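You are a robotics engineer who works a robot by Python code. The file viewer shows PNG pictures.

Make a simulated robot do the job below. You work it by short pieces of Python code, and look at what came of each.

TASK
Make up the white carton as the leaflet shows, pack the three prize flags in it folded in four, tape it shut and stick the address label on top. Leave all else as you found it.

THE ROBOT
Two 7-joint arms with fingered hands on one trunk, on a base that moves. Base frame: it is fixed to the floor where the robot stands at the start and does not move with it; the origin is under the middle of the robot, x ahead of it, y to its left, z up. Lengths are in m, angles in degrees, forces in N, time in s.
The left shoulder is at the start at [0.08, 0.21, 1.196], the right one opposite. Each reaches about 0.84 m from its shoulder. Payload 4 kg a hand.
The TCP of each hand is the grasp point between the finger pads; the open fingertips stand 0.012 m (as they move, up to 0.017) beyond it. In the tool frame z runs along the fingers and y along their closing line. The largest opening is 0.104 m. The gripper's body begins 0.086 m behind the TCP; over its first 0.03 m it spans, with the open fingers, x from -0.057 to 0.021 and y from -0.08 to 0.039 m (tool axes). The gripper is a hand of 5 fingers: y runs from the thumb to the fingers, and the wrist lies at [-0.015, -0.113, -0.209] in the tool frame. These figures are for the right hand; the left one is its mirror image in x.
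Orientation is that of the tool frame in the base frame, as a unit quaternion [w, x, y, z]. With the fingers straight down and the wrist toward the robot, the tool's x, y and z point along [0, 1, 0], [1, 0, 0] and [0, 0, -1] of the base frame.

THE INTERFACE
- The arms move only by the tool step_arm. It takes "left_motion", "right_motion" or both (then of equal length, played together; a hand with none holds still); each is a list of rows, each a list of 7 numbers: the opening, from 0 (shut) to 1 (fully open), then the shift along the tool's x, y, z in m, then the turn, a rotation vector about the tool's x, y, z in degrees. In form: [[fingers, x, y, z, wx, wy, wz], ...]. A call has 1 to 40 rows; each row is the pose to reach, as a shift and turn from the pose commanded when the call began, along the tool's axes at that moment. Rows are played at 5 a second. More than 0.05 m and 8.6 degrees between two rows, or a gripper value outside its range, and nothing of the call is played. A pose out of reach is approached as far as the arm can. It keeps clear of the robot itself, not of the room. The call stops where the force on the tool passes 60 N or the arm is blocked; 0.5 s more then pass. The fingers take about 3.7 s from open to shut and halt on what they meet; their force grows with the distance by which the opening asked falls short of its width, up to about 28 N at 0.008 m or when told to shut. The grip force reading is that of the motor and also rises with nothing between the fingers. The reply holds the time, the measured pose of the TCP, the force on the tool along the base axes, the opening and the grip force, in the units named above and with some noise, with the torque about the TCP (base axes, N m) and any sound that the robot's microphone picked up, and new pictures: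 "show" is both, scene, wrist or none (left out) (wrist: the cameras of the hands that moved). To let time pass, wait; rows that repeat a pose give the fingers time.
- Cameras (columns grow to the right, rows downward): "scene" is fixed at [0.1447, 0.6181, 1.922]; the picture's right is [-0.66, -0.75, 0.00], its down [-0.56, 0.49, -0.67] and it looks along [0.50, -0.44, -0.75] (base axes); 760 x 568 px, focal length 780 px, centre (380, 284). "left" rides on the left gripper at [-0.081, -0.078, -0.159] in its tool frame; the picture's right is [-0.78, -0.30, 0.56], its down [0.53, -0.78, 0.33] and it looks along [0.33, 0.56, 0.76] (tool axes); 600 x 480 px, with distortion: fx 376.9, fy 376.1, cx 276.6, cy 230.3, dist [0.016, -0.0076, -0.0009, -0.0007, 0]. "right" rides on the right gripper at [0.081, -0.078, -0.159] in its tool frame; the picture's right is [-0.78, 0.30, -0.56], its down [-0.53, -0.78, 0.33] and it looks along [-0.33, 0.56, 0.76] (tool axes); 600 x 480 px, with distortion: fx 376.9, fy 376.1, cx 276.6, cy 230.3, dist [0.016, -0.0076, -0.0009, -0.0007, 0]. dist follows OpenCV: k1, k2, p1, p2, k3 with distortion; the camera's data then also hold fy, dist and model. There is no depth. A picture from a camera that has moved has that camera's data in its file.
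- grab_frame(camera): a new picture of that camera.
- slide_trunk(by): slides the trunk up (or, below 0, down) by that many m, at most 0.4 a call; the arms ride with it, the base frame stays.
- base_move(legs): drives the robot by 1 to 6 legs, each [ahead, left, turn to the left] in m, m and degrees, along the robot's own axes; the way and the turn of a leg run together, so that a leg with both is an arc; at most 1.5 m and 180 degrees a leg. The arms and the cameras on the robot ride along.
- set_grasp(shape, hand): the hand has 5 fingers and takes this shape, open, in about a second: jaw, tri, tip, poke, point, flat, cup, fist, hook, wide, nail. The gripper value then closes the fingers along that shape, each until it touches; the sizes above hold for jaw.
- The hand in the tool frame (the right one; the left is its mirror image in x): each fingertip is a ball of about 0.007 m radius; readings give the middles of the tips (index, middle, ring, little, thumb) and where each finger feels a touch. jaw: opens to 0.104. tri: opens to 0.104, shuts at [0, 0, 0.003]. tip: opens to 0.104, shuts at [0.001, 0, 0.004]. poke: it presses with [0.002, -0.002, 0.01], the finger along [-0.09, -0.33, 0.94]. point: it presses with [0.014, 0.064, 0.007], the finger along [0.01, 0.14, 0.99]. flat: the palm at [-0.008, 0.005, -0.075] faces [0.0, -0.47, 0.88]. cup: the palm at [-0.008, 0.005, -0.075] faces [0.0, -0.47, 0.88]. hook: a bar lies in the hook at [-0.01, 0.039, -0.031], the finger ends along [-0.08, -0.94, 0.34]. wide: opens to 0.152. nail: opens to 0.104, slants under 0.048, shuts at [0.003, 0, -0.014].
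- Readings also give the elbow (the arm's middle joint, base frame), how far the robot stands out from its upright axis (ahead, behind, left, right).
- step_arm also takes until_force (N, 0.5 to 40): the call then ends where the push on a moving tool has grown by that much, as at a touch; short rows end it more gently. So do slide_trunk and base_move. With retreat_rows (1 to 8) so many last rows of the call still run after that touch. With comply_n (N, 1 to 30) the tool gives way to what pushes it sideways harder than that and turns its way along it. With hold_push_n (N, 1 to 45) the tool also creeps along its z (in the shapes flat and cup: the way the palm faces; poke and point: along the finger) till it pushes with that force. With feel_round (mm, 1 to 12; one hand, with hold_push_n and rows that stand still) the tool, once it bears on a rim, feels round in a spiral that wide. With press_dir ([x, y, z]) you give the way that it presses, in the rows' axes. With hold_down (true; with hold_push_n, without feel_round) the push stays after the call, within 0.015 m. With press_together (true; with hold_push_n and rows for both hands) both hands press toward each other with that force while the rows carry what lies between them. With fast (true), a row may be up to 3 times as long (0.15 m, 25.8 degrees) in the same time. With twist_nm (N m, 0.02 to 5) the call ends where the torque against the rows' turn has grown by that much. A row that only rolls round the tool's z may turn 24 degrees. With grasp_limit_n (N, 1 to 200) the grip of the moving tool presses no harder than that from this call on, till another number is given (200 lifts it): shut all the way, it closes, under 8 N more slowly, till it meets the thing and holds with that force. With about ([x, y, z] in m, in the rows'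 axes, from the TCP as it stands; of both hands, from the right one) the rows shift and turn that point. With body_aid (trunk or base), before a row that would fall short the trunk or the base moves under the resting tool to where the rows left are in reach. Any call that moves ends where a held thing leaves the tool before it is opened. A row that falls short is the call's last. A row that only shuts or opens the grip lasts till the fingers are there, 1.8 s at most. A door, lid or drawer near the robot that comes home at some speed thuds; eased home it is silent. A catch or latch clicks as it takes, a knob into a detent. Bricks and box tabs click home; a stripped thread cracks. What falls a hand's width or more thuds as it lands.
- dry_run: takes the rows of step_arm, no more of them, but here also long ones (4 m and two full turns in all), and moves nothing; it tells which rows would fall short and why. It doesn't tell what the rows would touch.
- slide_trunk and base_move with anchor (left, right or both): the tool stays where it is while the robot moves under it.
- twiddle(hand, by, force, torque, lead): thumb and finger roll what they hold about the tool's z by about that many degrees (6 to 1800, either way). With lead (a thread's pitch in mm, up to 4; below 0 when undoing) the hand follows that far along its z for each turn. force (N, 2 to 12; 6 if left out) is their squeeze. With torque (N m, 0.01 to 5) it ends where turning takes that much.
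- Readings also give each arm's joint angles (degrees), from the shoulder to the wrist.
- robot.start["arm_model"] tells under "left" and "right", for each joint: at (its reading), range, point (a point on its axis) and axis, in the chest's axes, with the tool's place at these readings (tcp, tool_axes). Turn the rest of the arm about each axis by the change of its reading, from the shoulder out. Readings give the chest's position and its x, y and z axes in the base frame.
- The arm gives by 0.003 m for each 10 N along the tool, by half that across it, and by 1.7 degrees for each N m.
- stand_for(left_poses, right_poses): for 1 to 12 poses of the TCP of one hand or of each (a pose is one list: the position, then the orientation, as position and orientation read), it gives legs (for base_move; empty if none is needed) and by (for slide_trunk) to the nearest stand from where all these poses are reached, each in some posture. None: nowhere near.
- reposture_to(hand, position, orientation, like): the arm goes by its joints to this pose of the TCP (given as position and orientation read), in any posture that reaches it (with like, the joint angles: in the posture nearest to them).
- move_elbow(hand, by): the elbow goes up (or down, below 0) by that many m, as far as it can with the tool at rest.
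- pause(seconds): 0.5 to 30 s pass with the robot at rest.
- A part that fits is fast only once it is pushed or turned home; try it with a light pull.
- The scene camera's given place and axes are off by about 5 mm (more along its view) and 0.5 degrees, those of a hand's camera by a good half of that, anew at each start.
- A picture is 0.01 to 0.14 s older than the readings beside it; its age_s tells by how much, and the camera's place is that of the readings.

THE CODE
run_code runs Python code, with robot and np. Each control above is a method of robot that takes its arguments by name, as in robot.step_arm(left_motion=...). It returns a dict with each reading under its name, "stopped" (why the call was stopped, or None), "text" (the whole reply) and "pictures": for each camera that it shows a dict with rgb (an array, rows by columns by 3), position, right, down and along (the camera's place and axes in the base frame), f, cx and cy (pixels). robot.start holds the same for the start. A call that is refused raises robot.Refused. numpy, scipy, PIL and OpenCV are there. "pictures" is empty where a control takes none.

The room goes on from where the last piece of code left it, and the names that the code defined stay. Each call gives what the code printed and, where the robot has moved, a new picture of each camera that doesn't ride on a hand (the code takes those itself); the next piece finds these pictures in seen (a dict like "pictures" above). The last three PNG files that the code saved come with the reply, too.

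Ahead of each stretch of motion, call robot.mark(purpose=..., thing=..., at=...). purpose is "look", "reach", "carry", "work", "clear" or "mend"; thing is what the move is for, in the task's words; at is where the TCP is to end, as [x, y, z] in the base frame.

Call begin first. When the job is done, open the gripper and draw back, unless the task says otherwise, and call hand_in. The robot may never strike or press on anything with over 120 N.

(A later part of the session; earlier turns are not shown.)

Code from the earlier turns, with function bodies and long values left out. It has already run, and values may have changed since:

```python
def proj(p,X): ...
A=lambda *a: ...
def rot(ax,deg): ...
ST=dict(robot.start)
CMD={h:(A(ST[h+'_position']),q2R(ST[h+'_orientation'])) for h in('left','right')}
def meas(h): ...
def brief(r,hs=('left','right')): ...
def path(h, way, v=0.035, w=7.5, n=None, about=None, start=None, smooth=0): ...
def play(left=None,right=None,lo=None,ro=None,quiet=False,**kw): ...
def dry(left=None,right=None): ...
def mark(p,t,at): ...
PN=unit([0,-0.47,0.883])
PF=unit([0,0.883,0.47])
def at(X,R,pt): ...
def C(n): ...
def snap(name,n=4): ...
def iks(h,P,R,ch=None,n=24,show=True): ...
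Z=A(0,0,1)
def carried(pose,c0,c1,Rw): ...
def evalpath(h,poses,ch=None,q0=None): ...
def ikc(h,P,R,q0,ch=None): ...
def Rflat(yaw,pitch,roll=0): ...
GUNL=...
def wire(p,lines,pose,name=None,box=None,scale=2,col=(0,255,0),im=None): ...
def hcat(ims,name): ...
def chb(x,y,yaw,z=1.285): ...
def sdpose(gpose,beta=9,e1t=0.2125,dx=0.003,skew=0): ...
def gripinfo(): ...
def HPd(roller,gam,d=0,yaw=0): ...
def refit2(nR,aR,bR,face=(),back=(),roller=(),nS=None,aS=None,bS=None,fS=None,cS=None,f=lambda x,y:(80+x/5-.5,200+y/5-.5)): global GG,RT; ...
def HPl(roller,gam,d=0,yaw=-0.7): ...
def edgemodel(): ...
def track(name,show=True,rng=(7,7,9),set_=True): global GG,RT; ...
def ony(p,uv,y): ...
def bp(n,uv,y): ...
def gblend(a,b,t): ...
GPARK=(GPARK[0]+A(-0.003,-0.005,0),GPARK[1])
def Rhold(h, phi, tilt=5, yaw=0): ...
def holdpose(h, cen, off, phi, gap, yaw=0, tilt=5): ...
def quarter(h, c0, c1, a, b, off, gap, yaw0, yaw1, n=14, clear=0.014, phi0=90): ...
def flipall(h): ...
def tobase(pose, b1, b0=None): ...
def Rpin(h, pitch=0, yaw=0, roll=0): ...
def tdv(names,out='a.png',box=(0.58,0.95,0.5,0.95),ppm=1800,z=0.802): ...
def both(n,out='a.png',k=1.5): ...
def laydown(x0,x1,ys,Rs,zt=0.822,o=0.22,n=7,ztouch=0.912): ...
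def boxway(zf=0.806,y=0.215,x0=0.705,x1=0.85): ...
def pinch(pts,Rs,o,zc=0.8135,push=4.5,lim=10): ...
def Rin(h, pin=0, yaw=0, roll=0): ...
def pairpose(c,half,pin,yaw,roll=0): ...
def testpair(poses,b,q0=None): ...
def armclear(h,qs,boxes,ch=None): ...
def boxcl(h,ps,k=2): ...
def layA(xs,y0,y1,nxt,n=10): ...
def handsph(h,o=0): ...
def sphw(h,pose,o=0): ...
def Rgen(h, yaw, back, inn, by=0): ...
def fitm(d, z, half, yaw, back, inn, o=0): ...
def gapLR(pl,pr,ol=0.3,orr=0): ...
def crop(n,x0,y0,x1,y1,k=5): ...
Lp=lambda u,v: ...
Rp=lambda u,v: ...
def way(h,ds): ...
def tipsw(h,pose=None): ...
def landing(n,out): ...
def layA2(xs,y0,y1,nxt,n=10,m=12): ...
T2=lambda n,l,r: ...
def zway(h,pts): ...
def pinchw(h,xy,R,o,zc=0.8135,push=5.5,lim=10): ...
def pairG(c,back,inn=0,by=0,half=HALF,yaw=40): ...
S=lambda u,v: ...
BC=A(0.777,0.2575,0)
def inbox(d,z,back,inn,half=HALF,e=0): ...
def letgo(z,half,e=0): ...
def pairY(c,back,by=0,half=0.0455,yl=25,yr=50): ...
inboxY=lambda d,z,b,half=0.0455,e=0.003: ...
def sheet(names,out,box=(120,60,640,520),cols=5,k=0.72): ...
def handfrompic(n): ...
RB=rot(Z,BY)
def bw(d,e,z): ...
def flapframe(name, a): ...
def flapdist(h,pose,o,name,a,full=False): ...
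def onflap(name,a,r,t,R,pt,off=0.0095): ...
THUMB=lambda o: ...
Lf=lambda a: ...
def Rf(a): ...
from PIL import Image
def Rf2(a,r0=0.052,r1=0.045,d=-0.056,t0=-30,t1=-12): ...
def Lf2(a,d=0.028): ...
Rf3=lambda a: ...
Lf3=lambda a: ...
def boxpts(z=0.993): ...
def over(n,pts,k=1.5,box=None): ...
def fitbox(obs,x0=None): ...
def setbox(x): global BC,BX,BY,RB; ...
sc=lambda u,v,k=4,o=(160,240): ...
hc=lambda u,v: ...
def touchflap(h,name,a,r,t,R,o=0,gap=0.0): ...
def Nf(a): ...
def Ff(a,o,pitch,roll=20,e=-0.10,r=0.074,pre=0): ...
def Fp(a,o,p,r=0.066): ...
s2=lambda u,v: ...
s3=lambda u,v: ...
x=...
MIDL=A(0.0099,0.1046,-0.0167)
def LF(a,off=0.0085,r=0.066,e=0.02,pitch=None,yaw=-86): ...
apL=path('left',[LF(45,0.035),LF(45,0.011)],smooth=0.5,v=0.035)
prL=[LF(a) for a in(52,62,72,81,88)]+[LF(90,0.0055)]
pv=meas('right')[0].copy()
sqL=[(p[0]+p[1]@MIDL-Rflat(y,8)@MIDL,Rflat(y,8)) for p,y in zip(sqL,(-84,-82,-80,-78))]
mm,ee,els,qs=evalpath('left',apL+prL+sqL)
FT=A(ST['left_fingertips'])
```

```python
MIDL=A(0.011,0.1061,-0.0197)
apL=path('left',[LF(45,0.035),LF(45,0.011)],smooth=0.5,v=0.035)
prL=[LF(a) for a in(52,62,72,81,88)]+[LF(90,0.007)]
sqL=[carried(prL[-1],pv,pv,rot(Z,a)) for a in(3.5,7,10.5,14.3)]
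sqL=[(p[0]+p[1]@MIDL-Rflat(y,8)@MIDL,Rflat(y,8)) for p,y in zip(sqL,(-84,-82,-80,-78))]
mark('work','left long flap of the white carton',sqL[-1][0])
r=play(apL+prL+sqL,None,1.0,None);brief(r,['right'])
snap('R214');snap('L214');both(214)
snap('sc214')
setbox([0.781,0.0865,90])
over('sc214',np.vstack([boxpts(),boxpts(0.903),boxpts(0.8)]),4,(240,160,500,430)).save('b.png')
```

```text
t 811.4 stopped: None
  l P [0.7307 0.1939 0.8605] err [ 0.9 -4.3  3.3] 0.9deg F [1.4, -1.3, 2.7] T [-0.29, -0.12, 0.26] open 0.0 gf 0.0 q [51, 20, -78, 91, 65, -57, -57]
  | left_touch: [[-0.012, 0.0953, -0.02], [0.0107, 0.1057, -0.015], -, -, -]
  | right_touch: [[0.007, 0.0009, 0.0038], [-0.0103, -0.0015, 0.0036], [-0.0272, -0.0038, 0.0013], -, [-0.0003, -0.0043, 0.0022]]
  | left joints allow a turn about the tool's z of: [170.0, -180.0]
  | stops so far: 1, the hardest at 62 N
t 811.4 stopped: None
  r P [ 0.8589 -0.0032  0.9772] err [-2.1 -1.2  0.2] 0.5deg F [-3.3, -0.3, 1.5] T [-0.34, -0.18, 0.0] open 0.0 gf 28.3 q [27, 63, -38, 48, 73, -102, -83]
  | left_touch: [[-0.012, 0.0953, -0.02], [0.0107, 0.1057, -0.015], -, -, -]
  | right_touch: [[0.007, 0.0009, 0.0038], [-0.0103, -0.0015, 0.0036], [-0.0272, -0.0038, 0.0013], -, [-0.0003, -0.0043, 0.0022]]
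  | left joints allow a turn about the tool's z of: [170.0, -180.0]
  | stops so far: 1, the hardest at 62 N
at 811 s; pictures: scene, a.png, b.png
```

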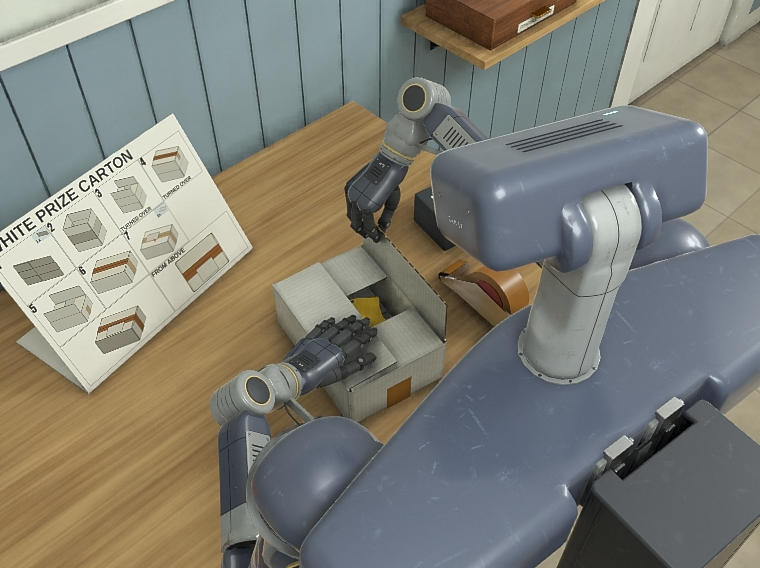

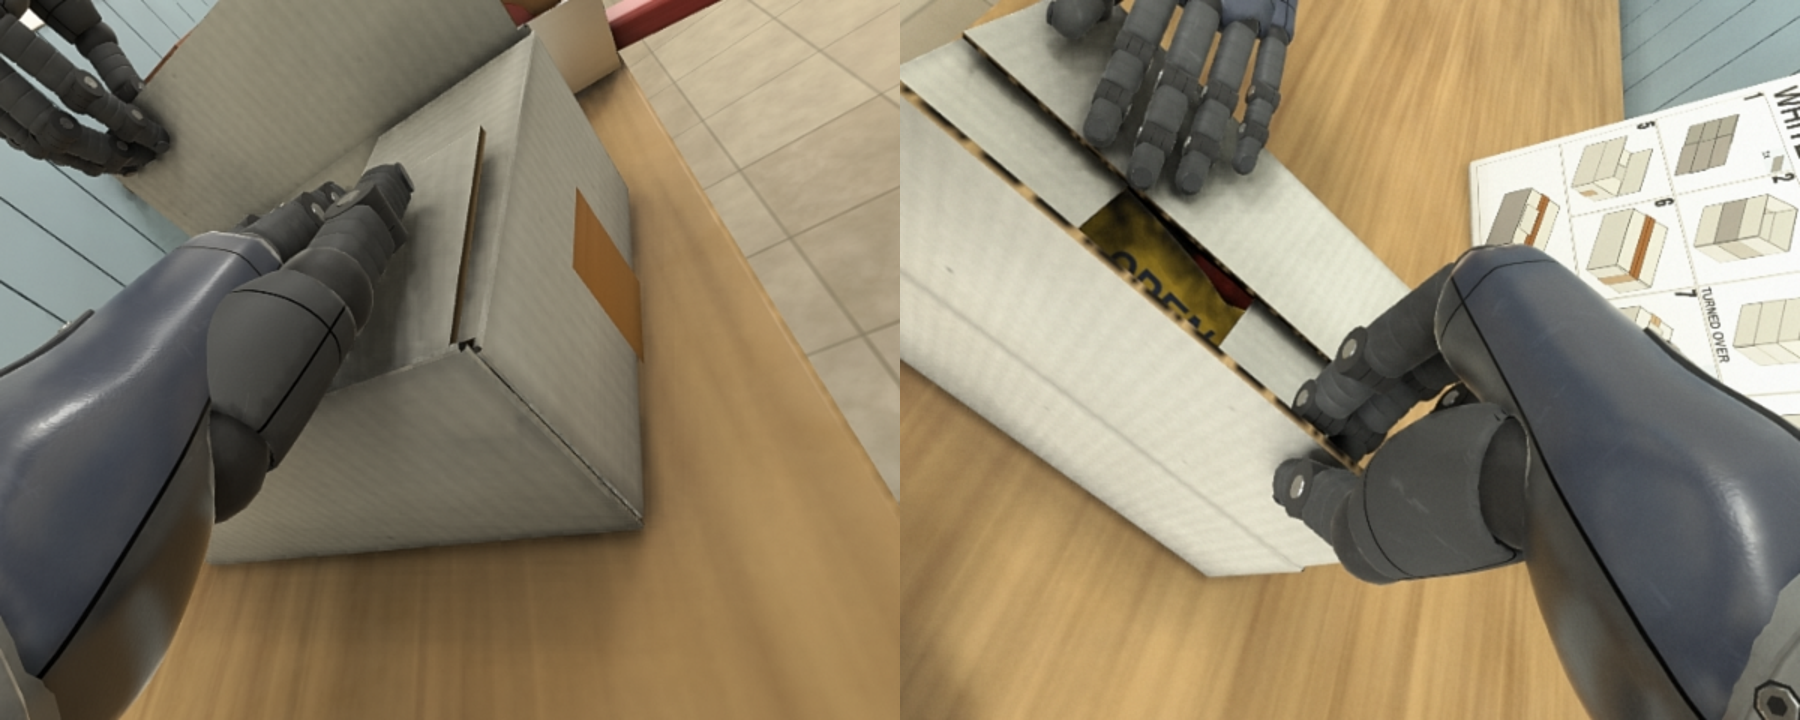

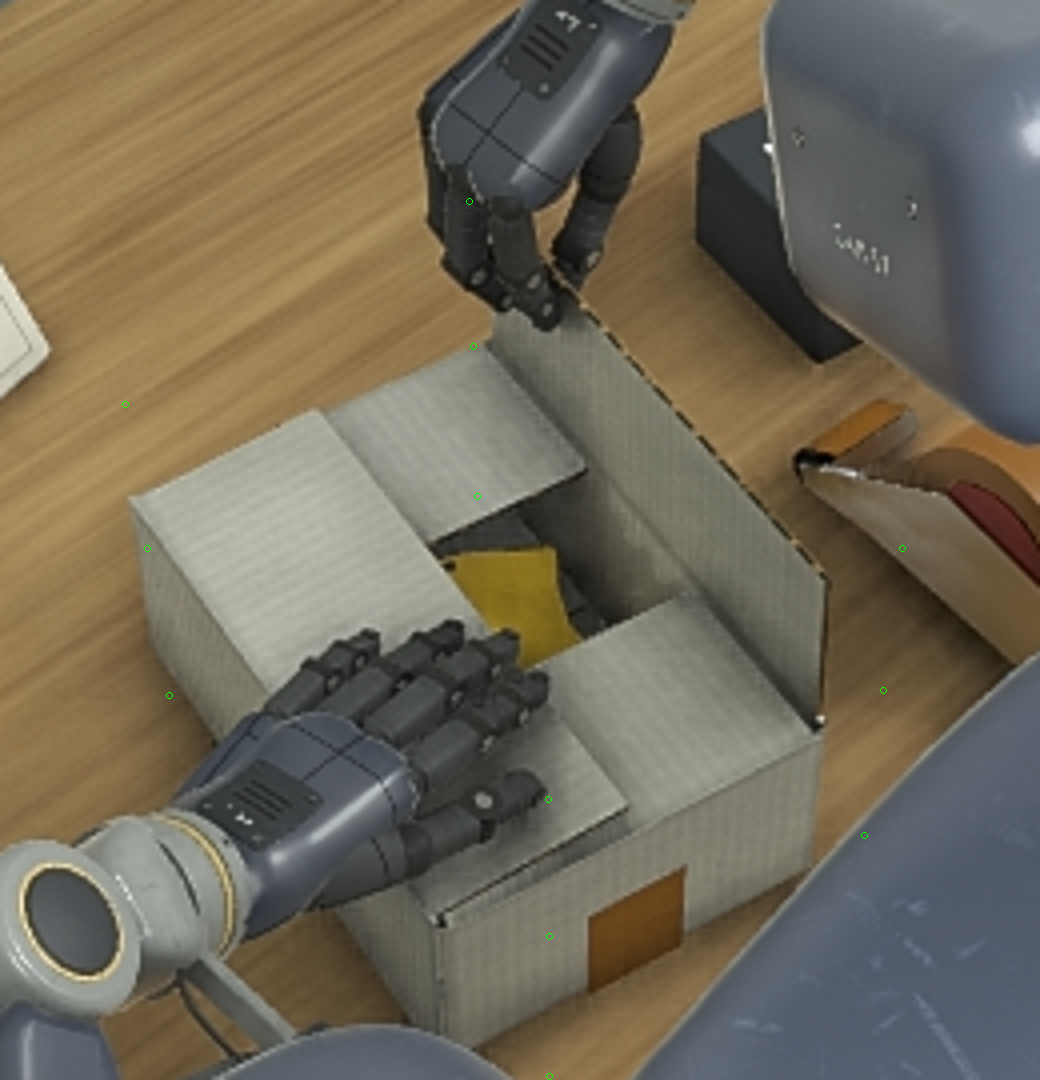

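```python
x=fitbox([('sc214',s3(443,922),(0.09,0.13,0.904)),('sc214',s3(820,728),(-0.09,0.13,0.904)),('sc214',s3(131,498),(0.0915,-0.131,0.904)),('sc214',s3(810,868),(-0.0915,0.131,0.8)),('L214',hc(641,527),(0.0915,0.131,0.8)),('L214',hc(210,563),(0.0915,-0.131,0.8)),('L214',hc(468,346),(0.09,0.13,0.904)),('R214',hc(1206,576),(-0.0915,-0.131,0.8)),('R214',hc(1303,571),(-0.0915,-0.131,0.903))],[0.8,0.11,80])
setbox(x)
FT=A(ST['left_fingertips']);P,R=meas('left');print(((P+FT@R.T)-BC)@RB)
H,dv,n,ax,hl=flapframe('N',0);v=meas('right')[0]-H;print('angle',np.degrees(np.arctan2(-v@n,v@dv)),'r',np.hypot(v@n,v@dv),'e',v@ax)
```

```text
[ 0.7968  0.0955 80.7526] [-1.1 -0.7  0.2 -1.3  0.5 -2.  -0.4  1.1  2.4  1.   5.9  0.1 -1.6 -0.3  2.5  0.3  0.7 -0.4]
[[0.0062 0.0617 0.9182]
 [0.0038 0.0365 0.917 ]
 [0.0208 0.0204 0.9178]
 [0.0531 0.0085 0.9211]
 [0.0377 0.1057 0.9241]]
angle 2.0188666813201177 r 0.07224484375205897 e -0.0771176429423914
at 811 s; pictures: none, as the robot has not moved
```

```python
R0h=CMD['right'][1];EE=-0.0771;RR=0.0722
def Rt(p,yaw=0): return rot(ax,p)@rot(Z,yaw)@R0h
print((Rt(20)@Z)@n)   # fingertips must point outward
def Np(a,p,pre): 
    H,dv,n,ax,hl=flapframe('N',a);return H+dv*(RR-pre)+ax*EE,Rt(p)
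def Nt(a,o,p,r,yaw):
    H,dv,n,ax,hl=flapframe('N',a);return at(H+dv*r+ax*EE+n*0.0092,Rt(p,yaw),(0,-0.008-0.052*o,0.003))
a1=[Np(*s) for s in((2,0,0.004),(4,3,0.0055),(9,8,0.0055),(15,14,0.0055),(22,20,0.0055),(29,25,0.0055),(36,29,0.0055),(42,30,0.005))]
seq=[(45,0.0,29,0.064,0),(47,0.06,26,0.0635,0),(49,0.11,22,0.063,-1),(52,0.16,18,0.0625,-2),(55,0.21,14,0.062,-3),(59,0.26,10,0.0615,-4),(64,0.31,6,0.061,-5),(71,0.35,3,0.061,-5),(79,0.35,1,0.061,-5),(87,0.35,0,0.061,-5),(92,0.35,0,0.061,-5)]
a2=[Nt(*s) for s in seq]
cl=CMD['left'];lb=[(cl[0]+RB@A(0.016*s,0,0)-A(0,0,0.001*s),cl[1]) for s in(0,0.25,0.6,1)]
for ps,s in zip(a2,seq): print(s[0],ps[0],flapdist('right',ps,s[1],'N',s[0],True),flapdist('right',ps,s[1],'F',88),gapLR(lb[-1],ps,1,s[1]))
mm,ee,els,qs=evalpath('right',a1+a2);print(mm,qs.round()[::3]);dry(None,a1+a2)
```

```text
0.34202014332566877
45 [0.8648 0.041  0.9556] (np.float64(-0.0075), 0, array([ 0.066, -0.069, -0.002])) 0.043 0.118
47 [0.865  0.0453 0.9529] (np.float64(-0.0024), 0, array([ 0.069, -0.068, -0.007])) 0.039 0.114
49 [0.8654 0.0491 0.951 ] (np.float64(0.0007), 21, array([ 0.09 , -0.116, -0.01 ])) 0.034 0.111
52 [0.8661 0.0538 0.9486] (np.float64(0.0013), 28, array([ 0.061, -0.077,  0.011])) 0.028 0.109
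55 [0.8668 0.0583 0.9465] (np.float64(0.0012), 28, array([ 0.061, -0.077,  0.011])) 0.023 0.106
59 [0.8677 0.0633 0.9438] (np.float64(0.001), 28, array([ 0.06 , -0.077,  0.011])) 0.019 0.104
64 [0.8688 0.0686 0.9405] (np.float64(0.0008), 28, array([ 0.059, -0.077,  0.01 ])) 0.017 0.101
71 [0.8696 0.0745 0.9352] (np.float64(0.0004), 28, array([ 0.059, -0.077,  0.01 ])) 0.013 0.096
79 [0.8701 0.0778 0.9282] (np.float64(0.0001), 28, array([ 0.059, -0.077,  0.01 ])) 0.007 0.092
87 [0.8705 0.08   0.9204] (np.float64(-0.0002), 28, array([ 0.059, -0.077,  0.009])) -0.001 0.089
92 [0.8706 0.0809 0.9151] (np.float64(-0.0004), 28, array([ 0.059, -0.077,  0.009])) -0.006 0.087
14.905092440765173 [[  28.   64.  -43.   48.   76. -100.  -84.]
 [  26.   70.  -58.   51.   77.  -96.  -75.]
 [  18.   75.  -71.   48.   76.  -94.  -66.]
 [  19.   75.  -73.   48.   80.  -91.  -66.]
 [  24.   71.  -68.   52.   84.  -87.  -68.]
 [  26.   66.  -64.   52.   88.  -82.  -72.]
 [  26.   63.  -64.   50.   89.  -80.  -75.]]
every row is in reach
right fingertips at the last pose, as now bent (base frame): [[0.863, 0.086, 0.911], [0.88, 0.082, 0.912], [0.897, 0.079, 0.914], [0.911, 0.079, 0.927], [0.868, 0.072, 0.913]]
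at 811 s; pictures: scene
```

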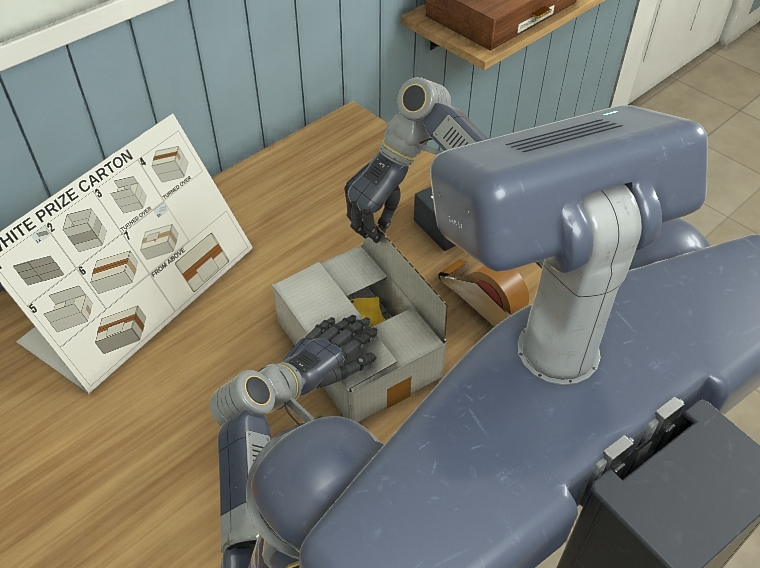

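```python
seq[-3]=(79,0.35,0,0.061,-5);seq[-2]=(87,0.35,-2,0.061,-5);seq[-1]=(92,0.35,-2,0.061,-5)
a2=[Nt(*s) for s in seq]
oo=[0]*len(a1)+[0.06,0.12,0.18,0.24,0.3,0.35,0.35,0.35,0.35,0.35,0.35]
mark('work','right long flap of the white carton',a2[-1][0])
r=play(lb,a1+a2,1.0,oo)
snap('R215');snap('L215');both(215)
snap('sc215');over('sc215',np.vstack([boxpts(0.903),boxpts(0.8)]),4,(240,160,500,430)).save('b.png')
```

```text
t 815.7 stopped: None
  l P [0.7312 0.21   0.8592] err [-1.2 -4.   3. ] 0.3deg F [-2.5, -3.3, 1.7] T [-0.17, -0.46, 0.03] open 0.096 gf 0.0 q [55, 20, -79, 91, 67, -59, -59]
  r P [0.8693 0.0781 0.9195] err [-1.3 -2.7  3.5] 0.7deg F [-0.7, -4.4, 9.6] T [-0.38, 0.02, -0.05] open 0.0351 gf 0.1 q [20, 55, -40, 51, 70, -89, -76]
  | left_touch: [-, [0.0111, 0.1044, -0.0139], -, -, -]
  | right_touch: [[0.0091, 0.0255, 0.0118], -, -, -, [0.0043, -0.0285, 0.0124]]
  | left joints allow a turn about the tool's z of: [160.0, -20.0]
  | right joints allow a turn about the tool's z of: [220.0, -40.0]
  | stops so far: 1, the hardest at 62 N
at 816 s; pictures: scene, a.png, b.png
```

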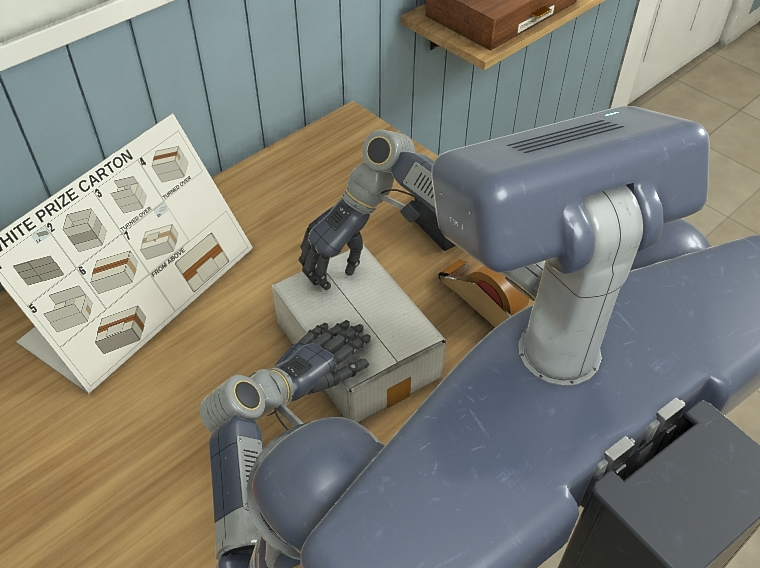

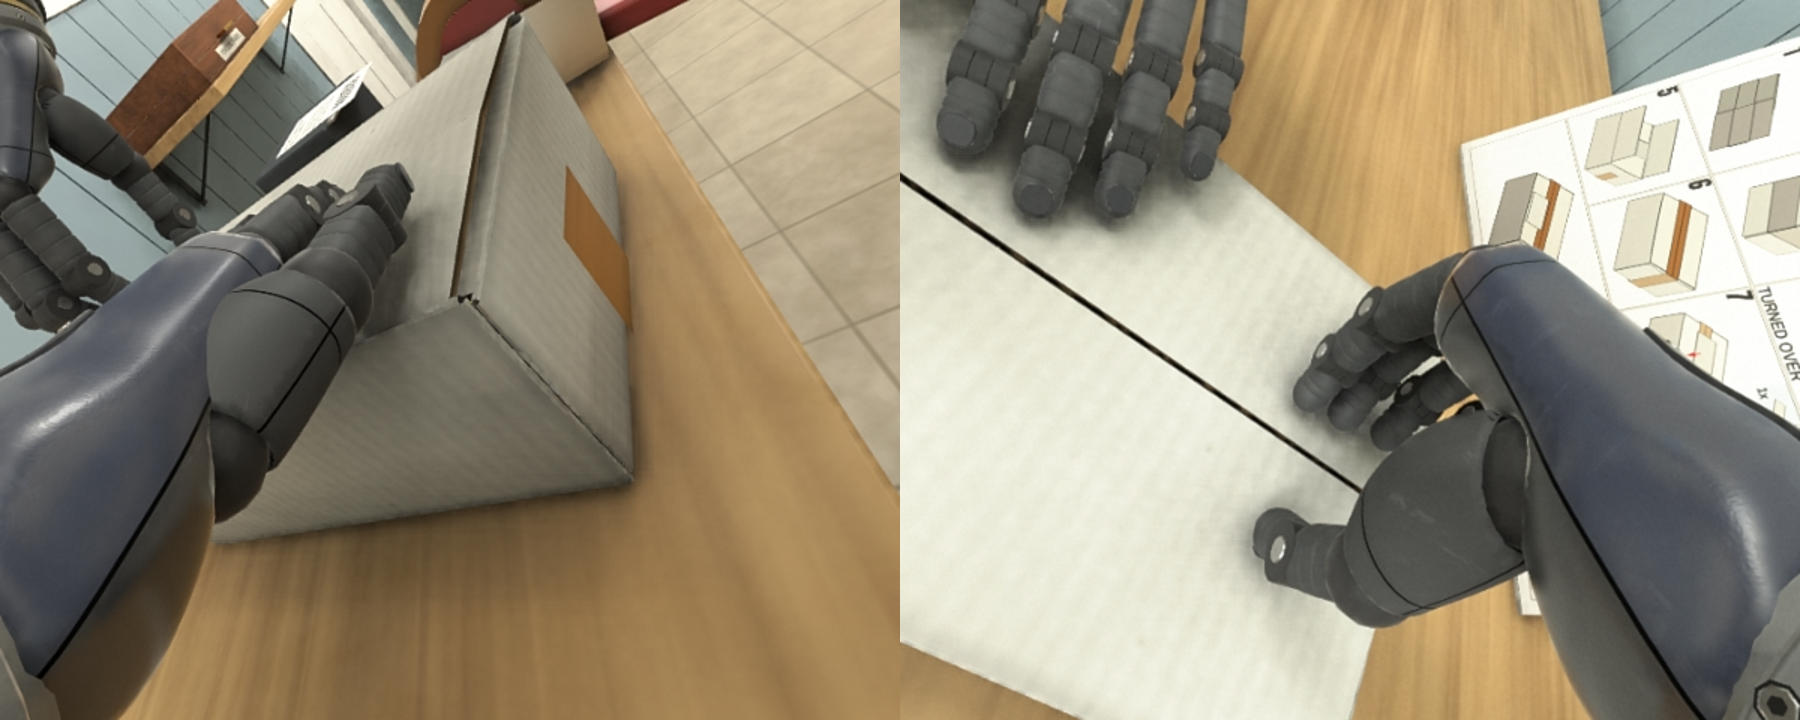

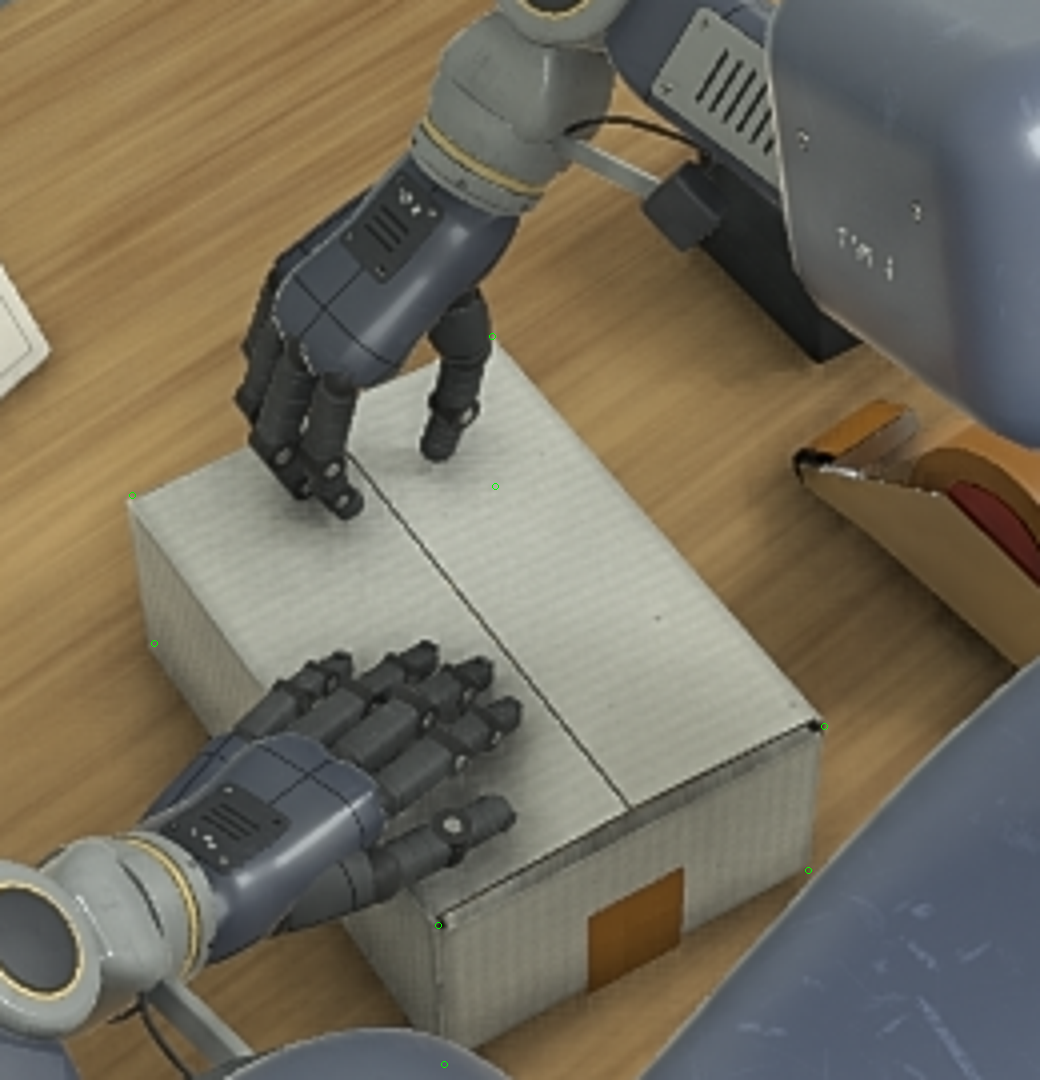

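```python
RFL=Rflat(-84,2)
t1=at(bw(-0.005,0.02,0.9195),Rflat(-81,5),MIDL);t2=at(bw(-0.04,0.002,0.9175),RFL,MIDL)
sl=path('left',[t1,t2],v=0.02,smooth=0.5)
print([float(gapLR(p,meas('right'),1,0.35)) for p in sl])
mark('work','long flaps of the white carton',t2[0])
r=play(sl,None,1.0,None);f0=A(r['left_ft_force'])
r=play([sl[-1]]*6,None,1.0,None,hold_push_n=13)
FT=A(ST['left_fingertips']);P,R=meas('left');print(((P+FT@R.T)-BC)@RB);brief(r,['right'])
snap('R216');snap('L216');both(216)
```

```text
[0.075, 0.061, 0.05, 0.039, 0.03]
t 817.9 stopped: None
  l P [0.7688 0.1399 0.8556] err [ 0.4 -1.5  2.4] 0.3deg F [-0.5, -4.6, 0.4] T [0.41, -0.16, 0.01] open 0.096 gf 0.1 q [28, 31, -67, 73, 85, -49, -69]
  | right_touch: [[0.0099, 0.0268, 0.0115], [-0.0067, 0.0232, 0.0121], -, -, [0.0038, -0.0293, 0.0119]]
  | left joints allow a turn about the tool's z of: [130.0, -230.0]
  | stops so far: 1, the hardest at 62 N
t 819.5 stopped: stopped in row 6 (right hand): the held thing left the tool; the commanded pose is now the measured one
  l P [0.7687 0.1395 0.8468] err [ 0.3 -1.9 -6.4] 1.0deg F [-0.2, -4.5, 4.8] T [0.36, -0.04, 0.07] open 0.0 gf 0.0 q [28, 30, -66, 72, 86, -49, -72]
  | left_mean force: [-0.31, -4.94, 4.07]
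  | left_touch: [[-0.0119, 0.0928, -0.0191], -, -, -, [-0.0349, 0.0344, -0.0514]]
  | right_mean force: [-0.37, -0.57, 7.5]
  | right_touch: [-, -, -, -, [0.0042, -0.0301, 0.0123]]
  | left joints allow a turn about the tool's z of: [130.0, -230.0]
  | stops so far: 1, the hardest at 62 N
  | stopped in row 6 (right hand): the held thing left the tool; the commanded pose is now the measured one
[[-0.0354  0.0275  0.9129]
 [-0.0416  0.0006  0.9135]
 [-0.0266 -0.0163  0.913 ]
 [ 0.0043 -0.032   0.9142]
 [-0.0004  0.0664  0.9152]]
t 819.5 stopped: stopped in row 6 (right hand): the held thing left the tool; the commanded pose is now the measured one
  r P [0.8696 0.0811 0.9186] err [-1.   0.3  2.6] 0.6deg F [-0.1, 0.4, 5.1] T [-0.29, 0.04, -0.14] open 0.0383 gf 0.0 q [20, 55, -40, 51, 70, -89, -76]
  | left_mean force: [-0.31, -4.94, 4.07]
  | left_touch: [[-0.0119, 0.0928, -0.0191], -, -, -, [-0.0349, 0.0344, -0.0514]]
  | right_mean force: [-0.37, -0.57, 7.5]
  | right_touch: [-, -, -, -, [0.0042, -0.0301, 0.0123]]
  | left joints allow a turn about the tool's z of: [130.0, -230.0]
  | stops so far: 1, the hardest at 62 N
  | stopped in row 6 (right hand): the held thing left the tool; the commanded pose is now the measured one
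at 820 s; pictures: scene, a.png
```

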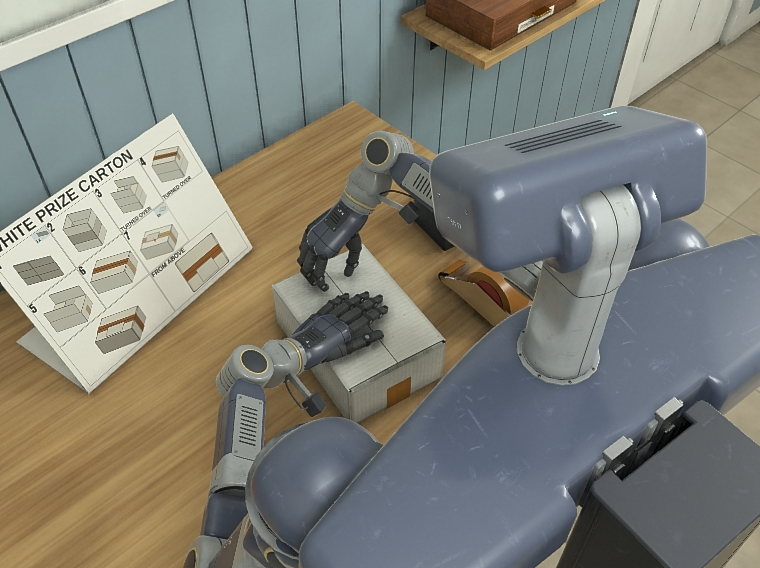

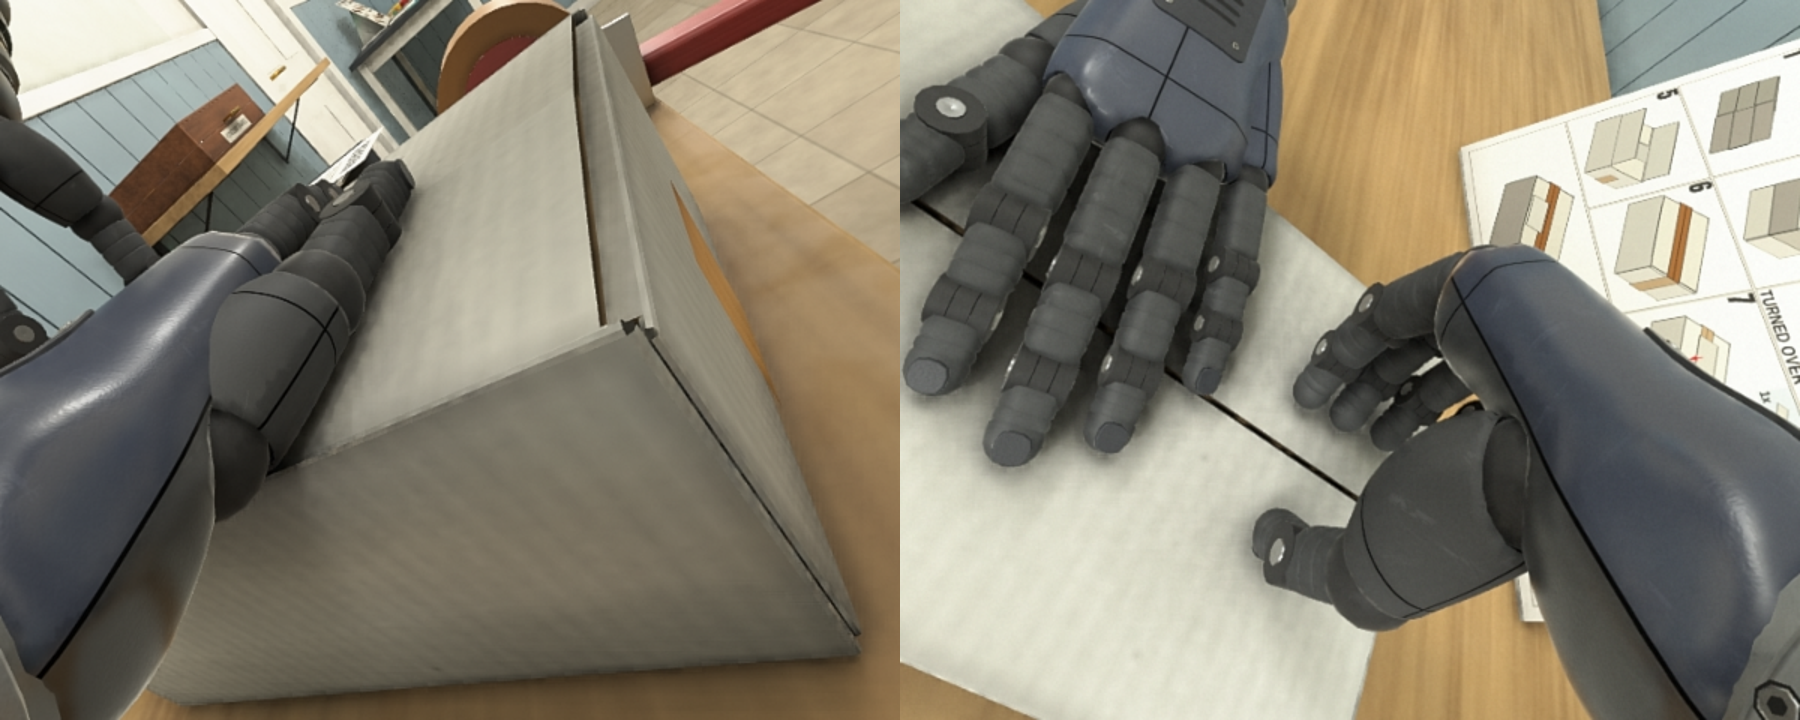

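```python
hcat([wire(C('L212'),GUNL,GPARK,box=(300,0,540,150),scale=4),wire(C('sc105'),GUNL,GPARK,box=(420,240,620,410),scale=4)],'a.png')
print(GUNL)
hcat([Image.fromarray(C(n)['rgb']) for n in('R105','R88','R101')],'b.png')
hcat([Image.fromarray(C(n)['rgb']) for n in('L89','L99','L101')],'c.png')
```

```text
[[array([ 0.165 ,  0.021 , -0.0155]), array([ 0.295 ,  0.021 , -0.0155]), array([ 0.295 ,  0.042 , -0.0155]), array([ 0.165 ,  0.042 , -0.0155]), array([ 0.165 ,  0.021 , -0.0155])], [array([0.165 , 0.021 , 0.0155]), array([0.295 , 0.021 , 0.0155]), array([0.295 , 0.042 , 0.0155]), array([0.165 , 0.042 , 0.0155]), array([0.165 , 0.021 , 0.0155])], [array([ 0.165 ,  0.021 , -0.0155]), array([0.165 , 0.021 , 0.0155])], [array([ 0.165 ,  0.042 , -0.0155]), array([0.165 , 0.042 , 0.0155])], [array([ 0.295 ,  0.021 , -0.0155]), array([0.295 , 0.021 , 0.0155])], [array([ 0.295 ,  0.042 , -0.0155]), array([0.295 , 0.042 , 0.0155])], [array([ 0.012,  0.   , -0.026]), array([ 0.0116,  0.0031, -0.026 ]), array([ 0.0104,  0.006 , -0.026 ]), array([ 0.0085,  0.0085, -0.026 ]), array([ 0.006 ,  0.0104, -0.026 ]), array([ 0.0031,  0.0116, -0.026 ]), array([ 0.   ,  0.012, -0.026]), array([-0.0031,  0.0116, -0.026 ]), array([-0.006 ,  0.0104, -0.026 ]), array([-0.0085,  0.0085, -0.026 ]), array([-0.0104,  0.006 , -0.026 ]), array([-0.0116,  0.0031, -0.026 ]), array([-0.012,  0.   , -0.026]), array([-0.0116, -0.0031, -0.026 ]), array([-0.0104, -0.006 , -0.026 ]), array([-0.0085, -0.0085, -0.026 ]), array([-0.006 , -0.0104, -0.026 ]), array([-0.0031, -0.0116, -0.026 ]), array([-0.   , -0.012, -0.026]), array([ 0.0031, -0.0116, -0.026 ]), array([ 0.006 , -0.0104, -0.026 ]), array([ 0.0085, -0.0085, -0.026 ]), array([ 0.0104, -0.006 , -0.026 ]), array([ 0.0116, -0.0031, -0.026 ]), array([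 0.012, -0.   , -0.026])], [array([0.012, 0.   , 0.026]), array([0.0116, 0.0031, 0.026 ]), array([0.0104, 0.006 , 0.026 ]), array([0.0085, 0.0085, 0.026 ]), array([0.006 , 0.0104, 0.026 ]), array([0.0031, 0.0116, 0.026 ]), array([0.   , 0.012, 0.026]), array([-0.0031,  0.0116,  0.026 ]), array([-0.006 ,  0.0104,  0.026 ]), array([-0.0085,  0.0085,  0.026 ]), array([-0.0104,  0.006 ,  0.026 ]), array([-0.0116,  0.0031,  0.026 ]), array([-0.012,  0.   ,  0.026]), array([-0.0116, -0.0031,  0.026 ]), array([-0.0104, -0.006 ,  0.026 ]), array([-0.0085, -0.0085,  0.026 ]), array([-0.006 , -0.0104,  0.026 ]), array([-0.0031, -0.0116,  0.026 ]), array([-0.   , -0.012,  0.026]), array([ 0.0031, -0.0116,  0.026 ]), array([ 0.006 , -0.0104,  0.026 ]), array([ 0.0085, -0.0085,  0.026 ]), array([ 0.0104, -0.006 ,  0.026 ]), array([ 0.0116, -0.0031,  0.026 ]), array([ 0.012, -0.   ,  0.026])], [array([ 0.158,  0.06 , -0.024]), array([ 0.1562,  0.074 , -0.024 ]), array([ 0.1508,  0.087 , -0.024 ]), array([ 0.1422,  0.0982, -0.024 ]), array([ 0.131 ,  0.1068, -0.024 ]), array([ 0.118 ,  0.1122, -0.024 ]), array([ 0.104,  0.114, -0.024]), array([ 0.09  ,  0.1122, -0.024 ]), array([ 0.077 ,  0.1068, -0.024 ]), array([ 0.0658,  0.0982, -0.024 ]), array([ 0.0572,  0.087 , -0.024 ]), array([ 0.0518,  0.074 , -0.024 ]), array([ 0.05 ,  0.06 , -0.024]), array([ 0.0518,  0.046 , -0.024 ]), array([ 0.0572,  0.033 , -0.024 ]), array([ 0.0658,  0.0218, -0.024 ]), array([ 0.077 ,  0.0132, -0.024 ]), array([ 0.09  ,  0.0078, -0.024 ]), array([ 0.104,  0.006, -0.024]), array([ 0.118 ,  0.0078, -0.024 ]), array([ 0.131 ,  0.0132, -0.024 ]), array([ 0.1422,  0.0218, -0.024 ]), array([ 0.1508,  0.033 , -0.024 ]), array([ 0.1562,  0.046 , -0.024 ]), array([ 0.158,  0.06 , -0.024])], [array([0.158, 0.06 ,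 0.024]), array([0.1562, 0.074 , 0.024 ]), array([0.1508, 0.087 , 0.024 ]), array([0.1422, 0.0982, 0.024 ]), array([0.131 , 0.1068, 0.024 ]), array([0.118 , 0.1122, 0.024 ]), array([0.104, 0.114, 0.024]), array([0.09  , 0.1122, 0.024 ]), array([0.077 , 0.1068, 0.024 ]), array([0.0658, 0.0982, 0.024 ]), array([0.0572, 0.087 , 0.024 ]), array([0.0518, 0.074 , 0.024 ]), array([0.05 , 0.06 , 0.024]), array([0.0518, 0.046 , 0.024 ]), array([0.0572, 0.033 , 0.024 ]), array([0.0658, 0.0218, 0.024 ]), array([0.077 , 0.0132, 0.024 ]), array([0.09  , 0.0078, 0.024 ]), array([0.104, 0.006, 0.024]), array([0.118 , 0.0078, 0.024 ]), array([0.131 , 0.0132, 0.024 ]), array([0.1422, 0.0218, 0.024 ]), array([0.1508, 0.033 , 0.024 ]), array([0.1562, 0.046 , 0.024 ]), array([0.158, 0.06 , 0.024])], [array([ 0.    , -0.008 ,  0.0275]), array([0.18  , 0.0196, 0.0275]), array([0.179 , 0.073 , 0.0275])], [array([ 0.0135,  0.023 , -0.025 ]), array([0.0135, 0.023 , 0.025 ])]]
at 820 s; pictures: a.png, b.png, c.png
```

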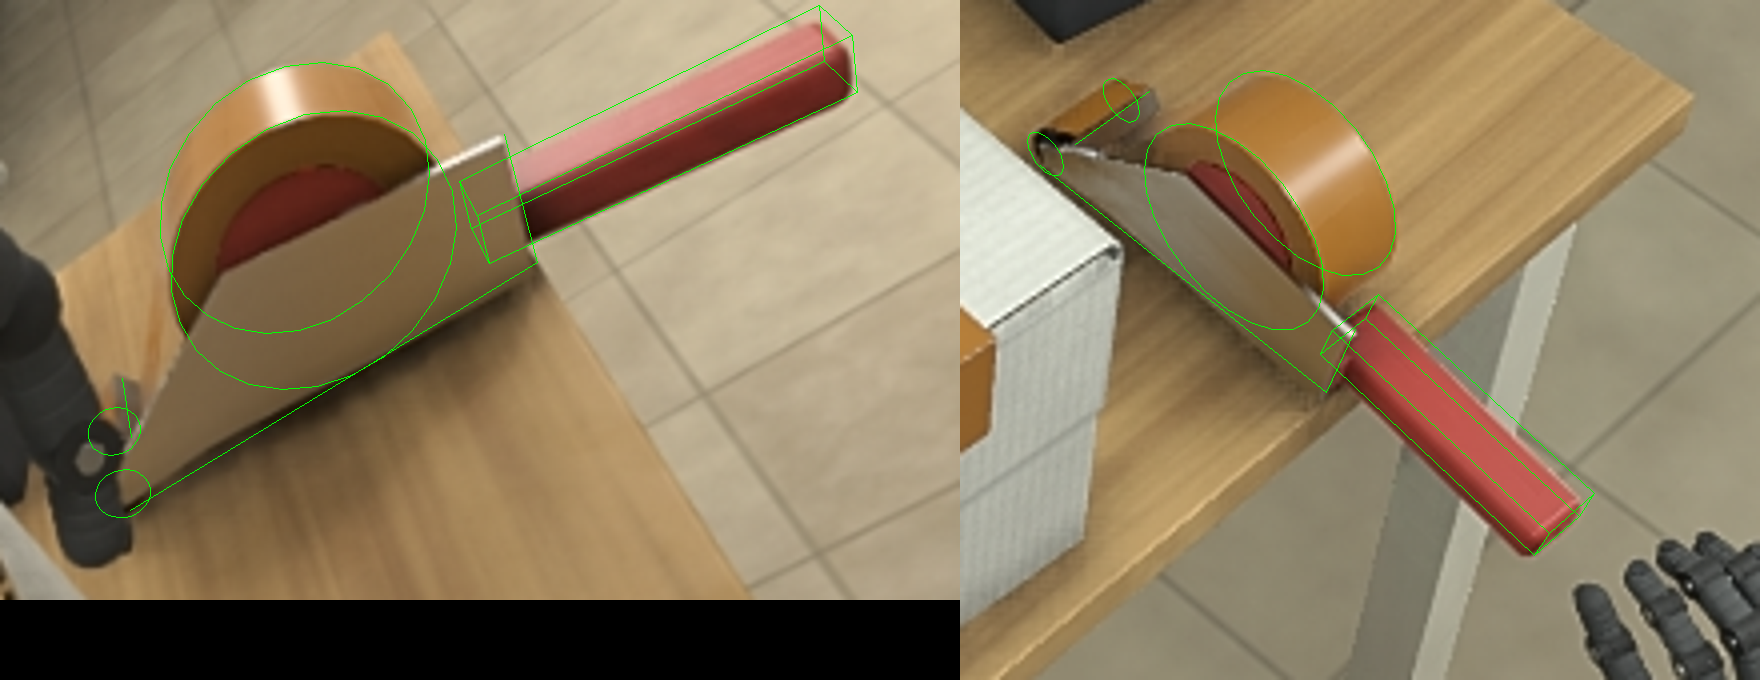

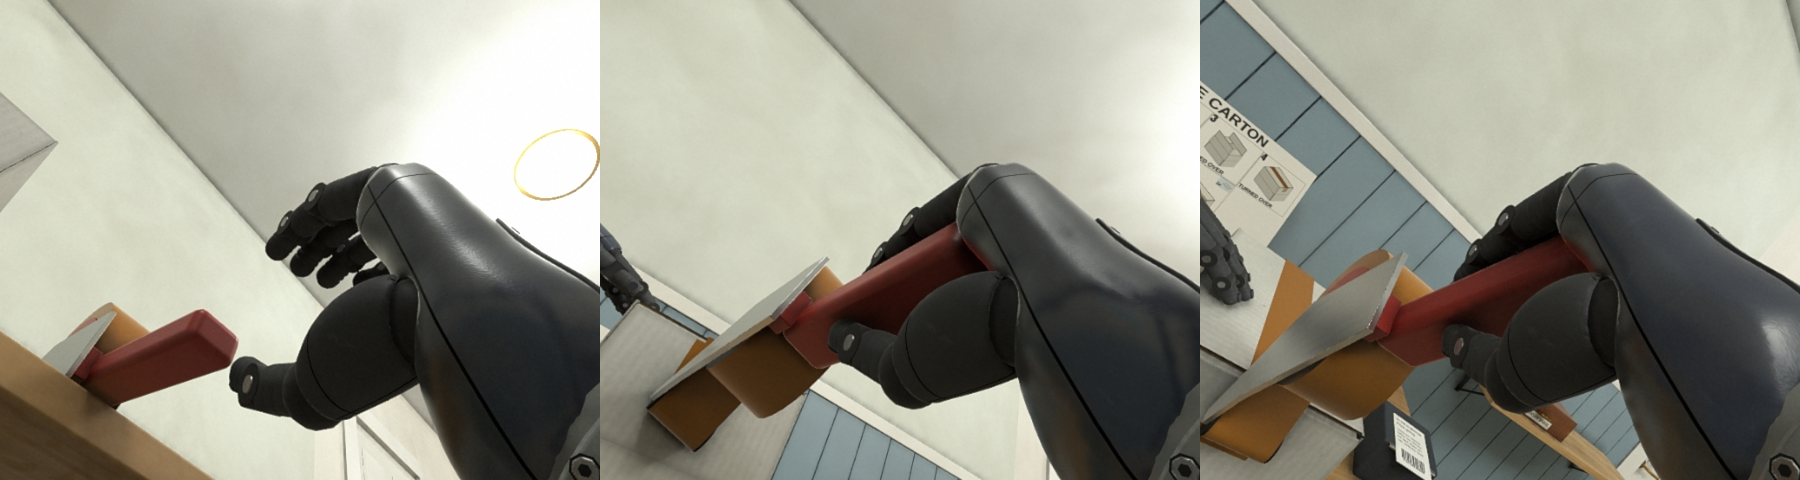

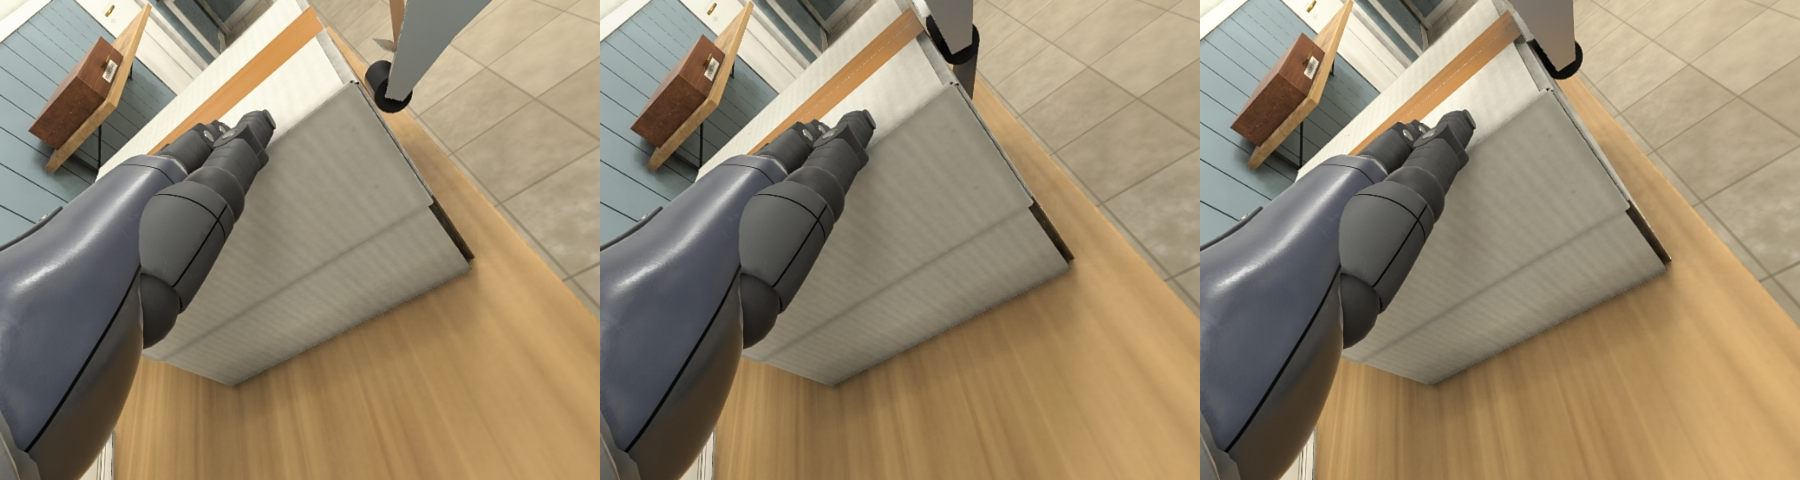

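```python
gsd=sdpose(GPARK,3,0.216,0.002);e1g=GPARK[1][:,0]
pre=(gsd[0]+e1g*0.105,gsd[1]);print(gsd[0],pre[0],handfrompic('R105')[0] if False else '')
for S in((0.057,0.285,-19.6,1.0),(0.057,0.285,-19.6,1.05),(0.06,0.30,-22,1.03),(0.04,0.30,-20,1.05)):
    ch=chb(*S);print(S)
    for nm,p in(('pre',pre),('grip',gsd)):
        o=iks('right',p[0],p[1],ch,n=10,show=False);o.sort(key=lambda t:-t[2])
        print(' ',nm,[(q.round().astype(int).tolist(),el.round(2).tolist(),round(m)) for q,el,m in o[:2]])
    q,e,a,el=ikc('left',*meas('left'),A(ST['left_joint angles']),ch);print('  left',q.round(),round(e,4),el.round(2))
print(ST['stands out'] if 'stands out' in ST else [k for k in ST if 'stand' in k])
```

```text
[ 0.5946 -0.1535  0.8069] [ 0.4911 -0.1554  0.7896] 
(0.057, 0.285, -19.6, 1.0)
  pre [([59, 13, -43, 66, -21, 68, 42], [0.06, 0.01, 0.71], 47), ([28, 10, -3, 66, -33, 71, 48], [0.09, 0.04, 0.7], 44)]
  grip [([41, 32, -52, 50, 8, 64, 24], [0.12, -0.07, 0.74], 48), ([15, 26, 1, 50, -29, 66, 39], [0.16, -0.0, 0.72], 48)]
  left [ 18.  78. -47.  29. 104. -69. -69.] 0.0 [0.5  0.46 0.93]
(0.057, 0.285, -19.6, 1.05)
  pre [([53, 15, -39, 54, -17, 76, 36], [0.07, -0.0, 0.76], 39), ([18, 13, 11, 54, -36, 80, 44], [0.11, 0.04, 0.75], 35)]
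  grip [([6, 30, 23, 36, -42, 79, 37], [0.19, 0.01, 0.78], 34), ([33, 33, -45, 36, 7, 74, 23], [0.15, -0.07, 0.79], 34)]
  left [ 17.  74. -47.  26. 105. -67. -75.] 0.0 [0.49 0.46 0.95]
(0.06, 0.3, -22, 1.03)
  pre [([63, 23, -65, 55, -1, 72, 31], [0.05, -0.03, 0.75], 43), ([53, 18, -43, 55, -15, 73, 38], [0.07, -0.0, 0.74], 42)]
  grip [([33, 36, -52, 37, 12, 72, 24], [0.14, -0.07, 0.78], 35), ([27, 33, -33, 37, -3, 72, 28], [0.15, -0.04, 0.77], 35)]
  left [ 20.  74. -47.  32. 103. -66. -69.] 0.0 [0.5  0.47 0.93]
(0.04, 0.3, -20, 1.05)
  pre [([54, 23, -53, 48, -4, 77, 31], [0.06, -0.03, 0.77], 38), ([35, 18, -17, 48, -24, 78, 39], [0.08, 0.01, 0.76], 37)]
  grip [([1, 41, 57, 25, 108, -87, -142], [0.23, 0.03, 0.82], 23), ([9, 37, 22, 25, -43, 81, 35], [0.19, 0.0, 0.8], 23)]
  left [ 11.  79. -45.  11. 107. -68. -82.] 0.0001 [0.48 0.44 0.98]
[0.64, 0.27, 0.37, 0.37]
at 820 s; pictures: none, as the robot has not moved
```

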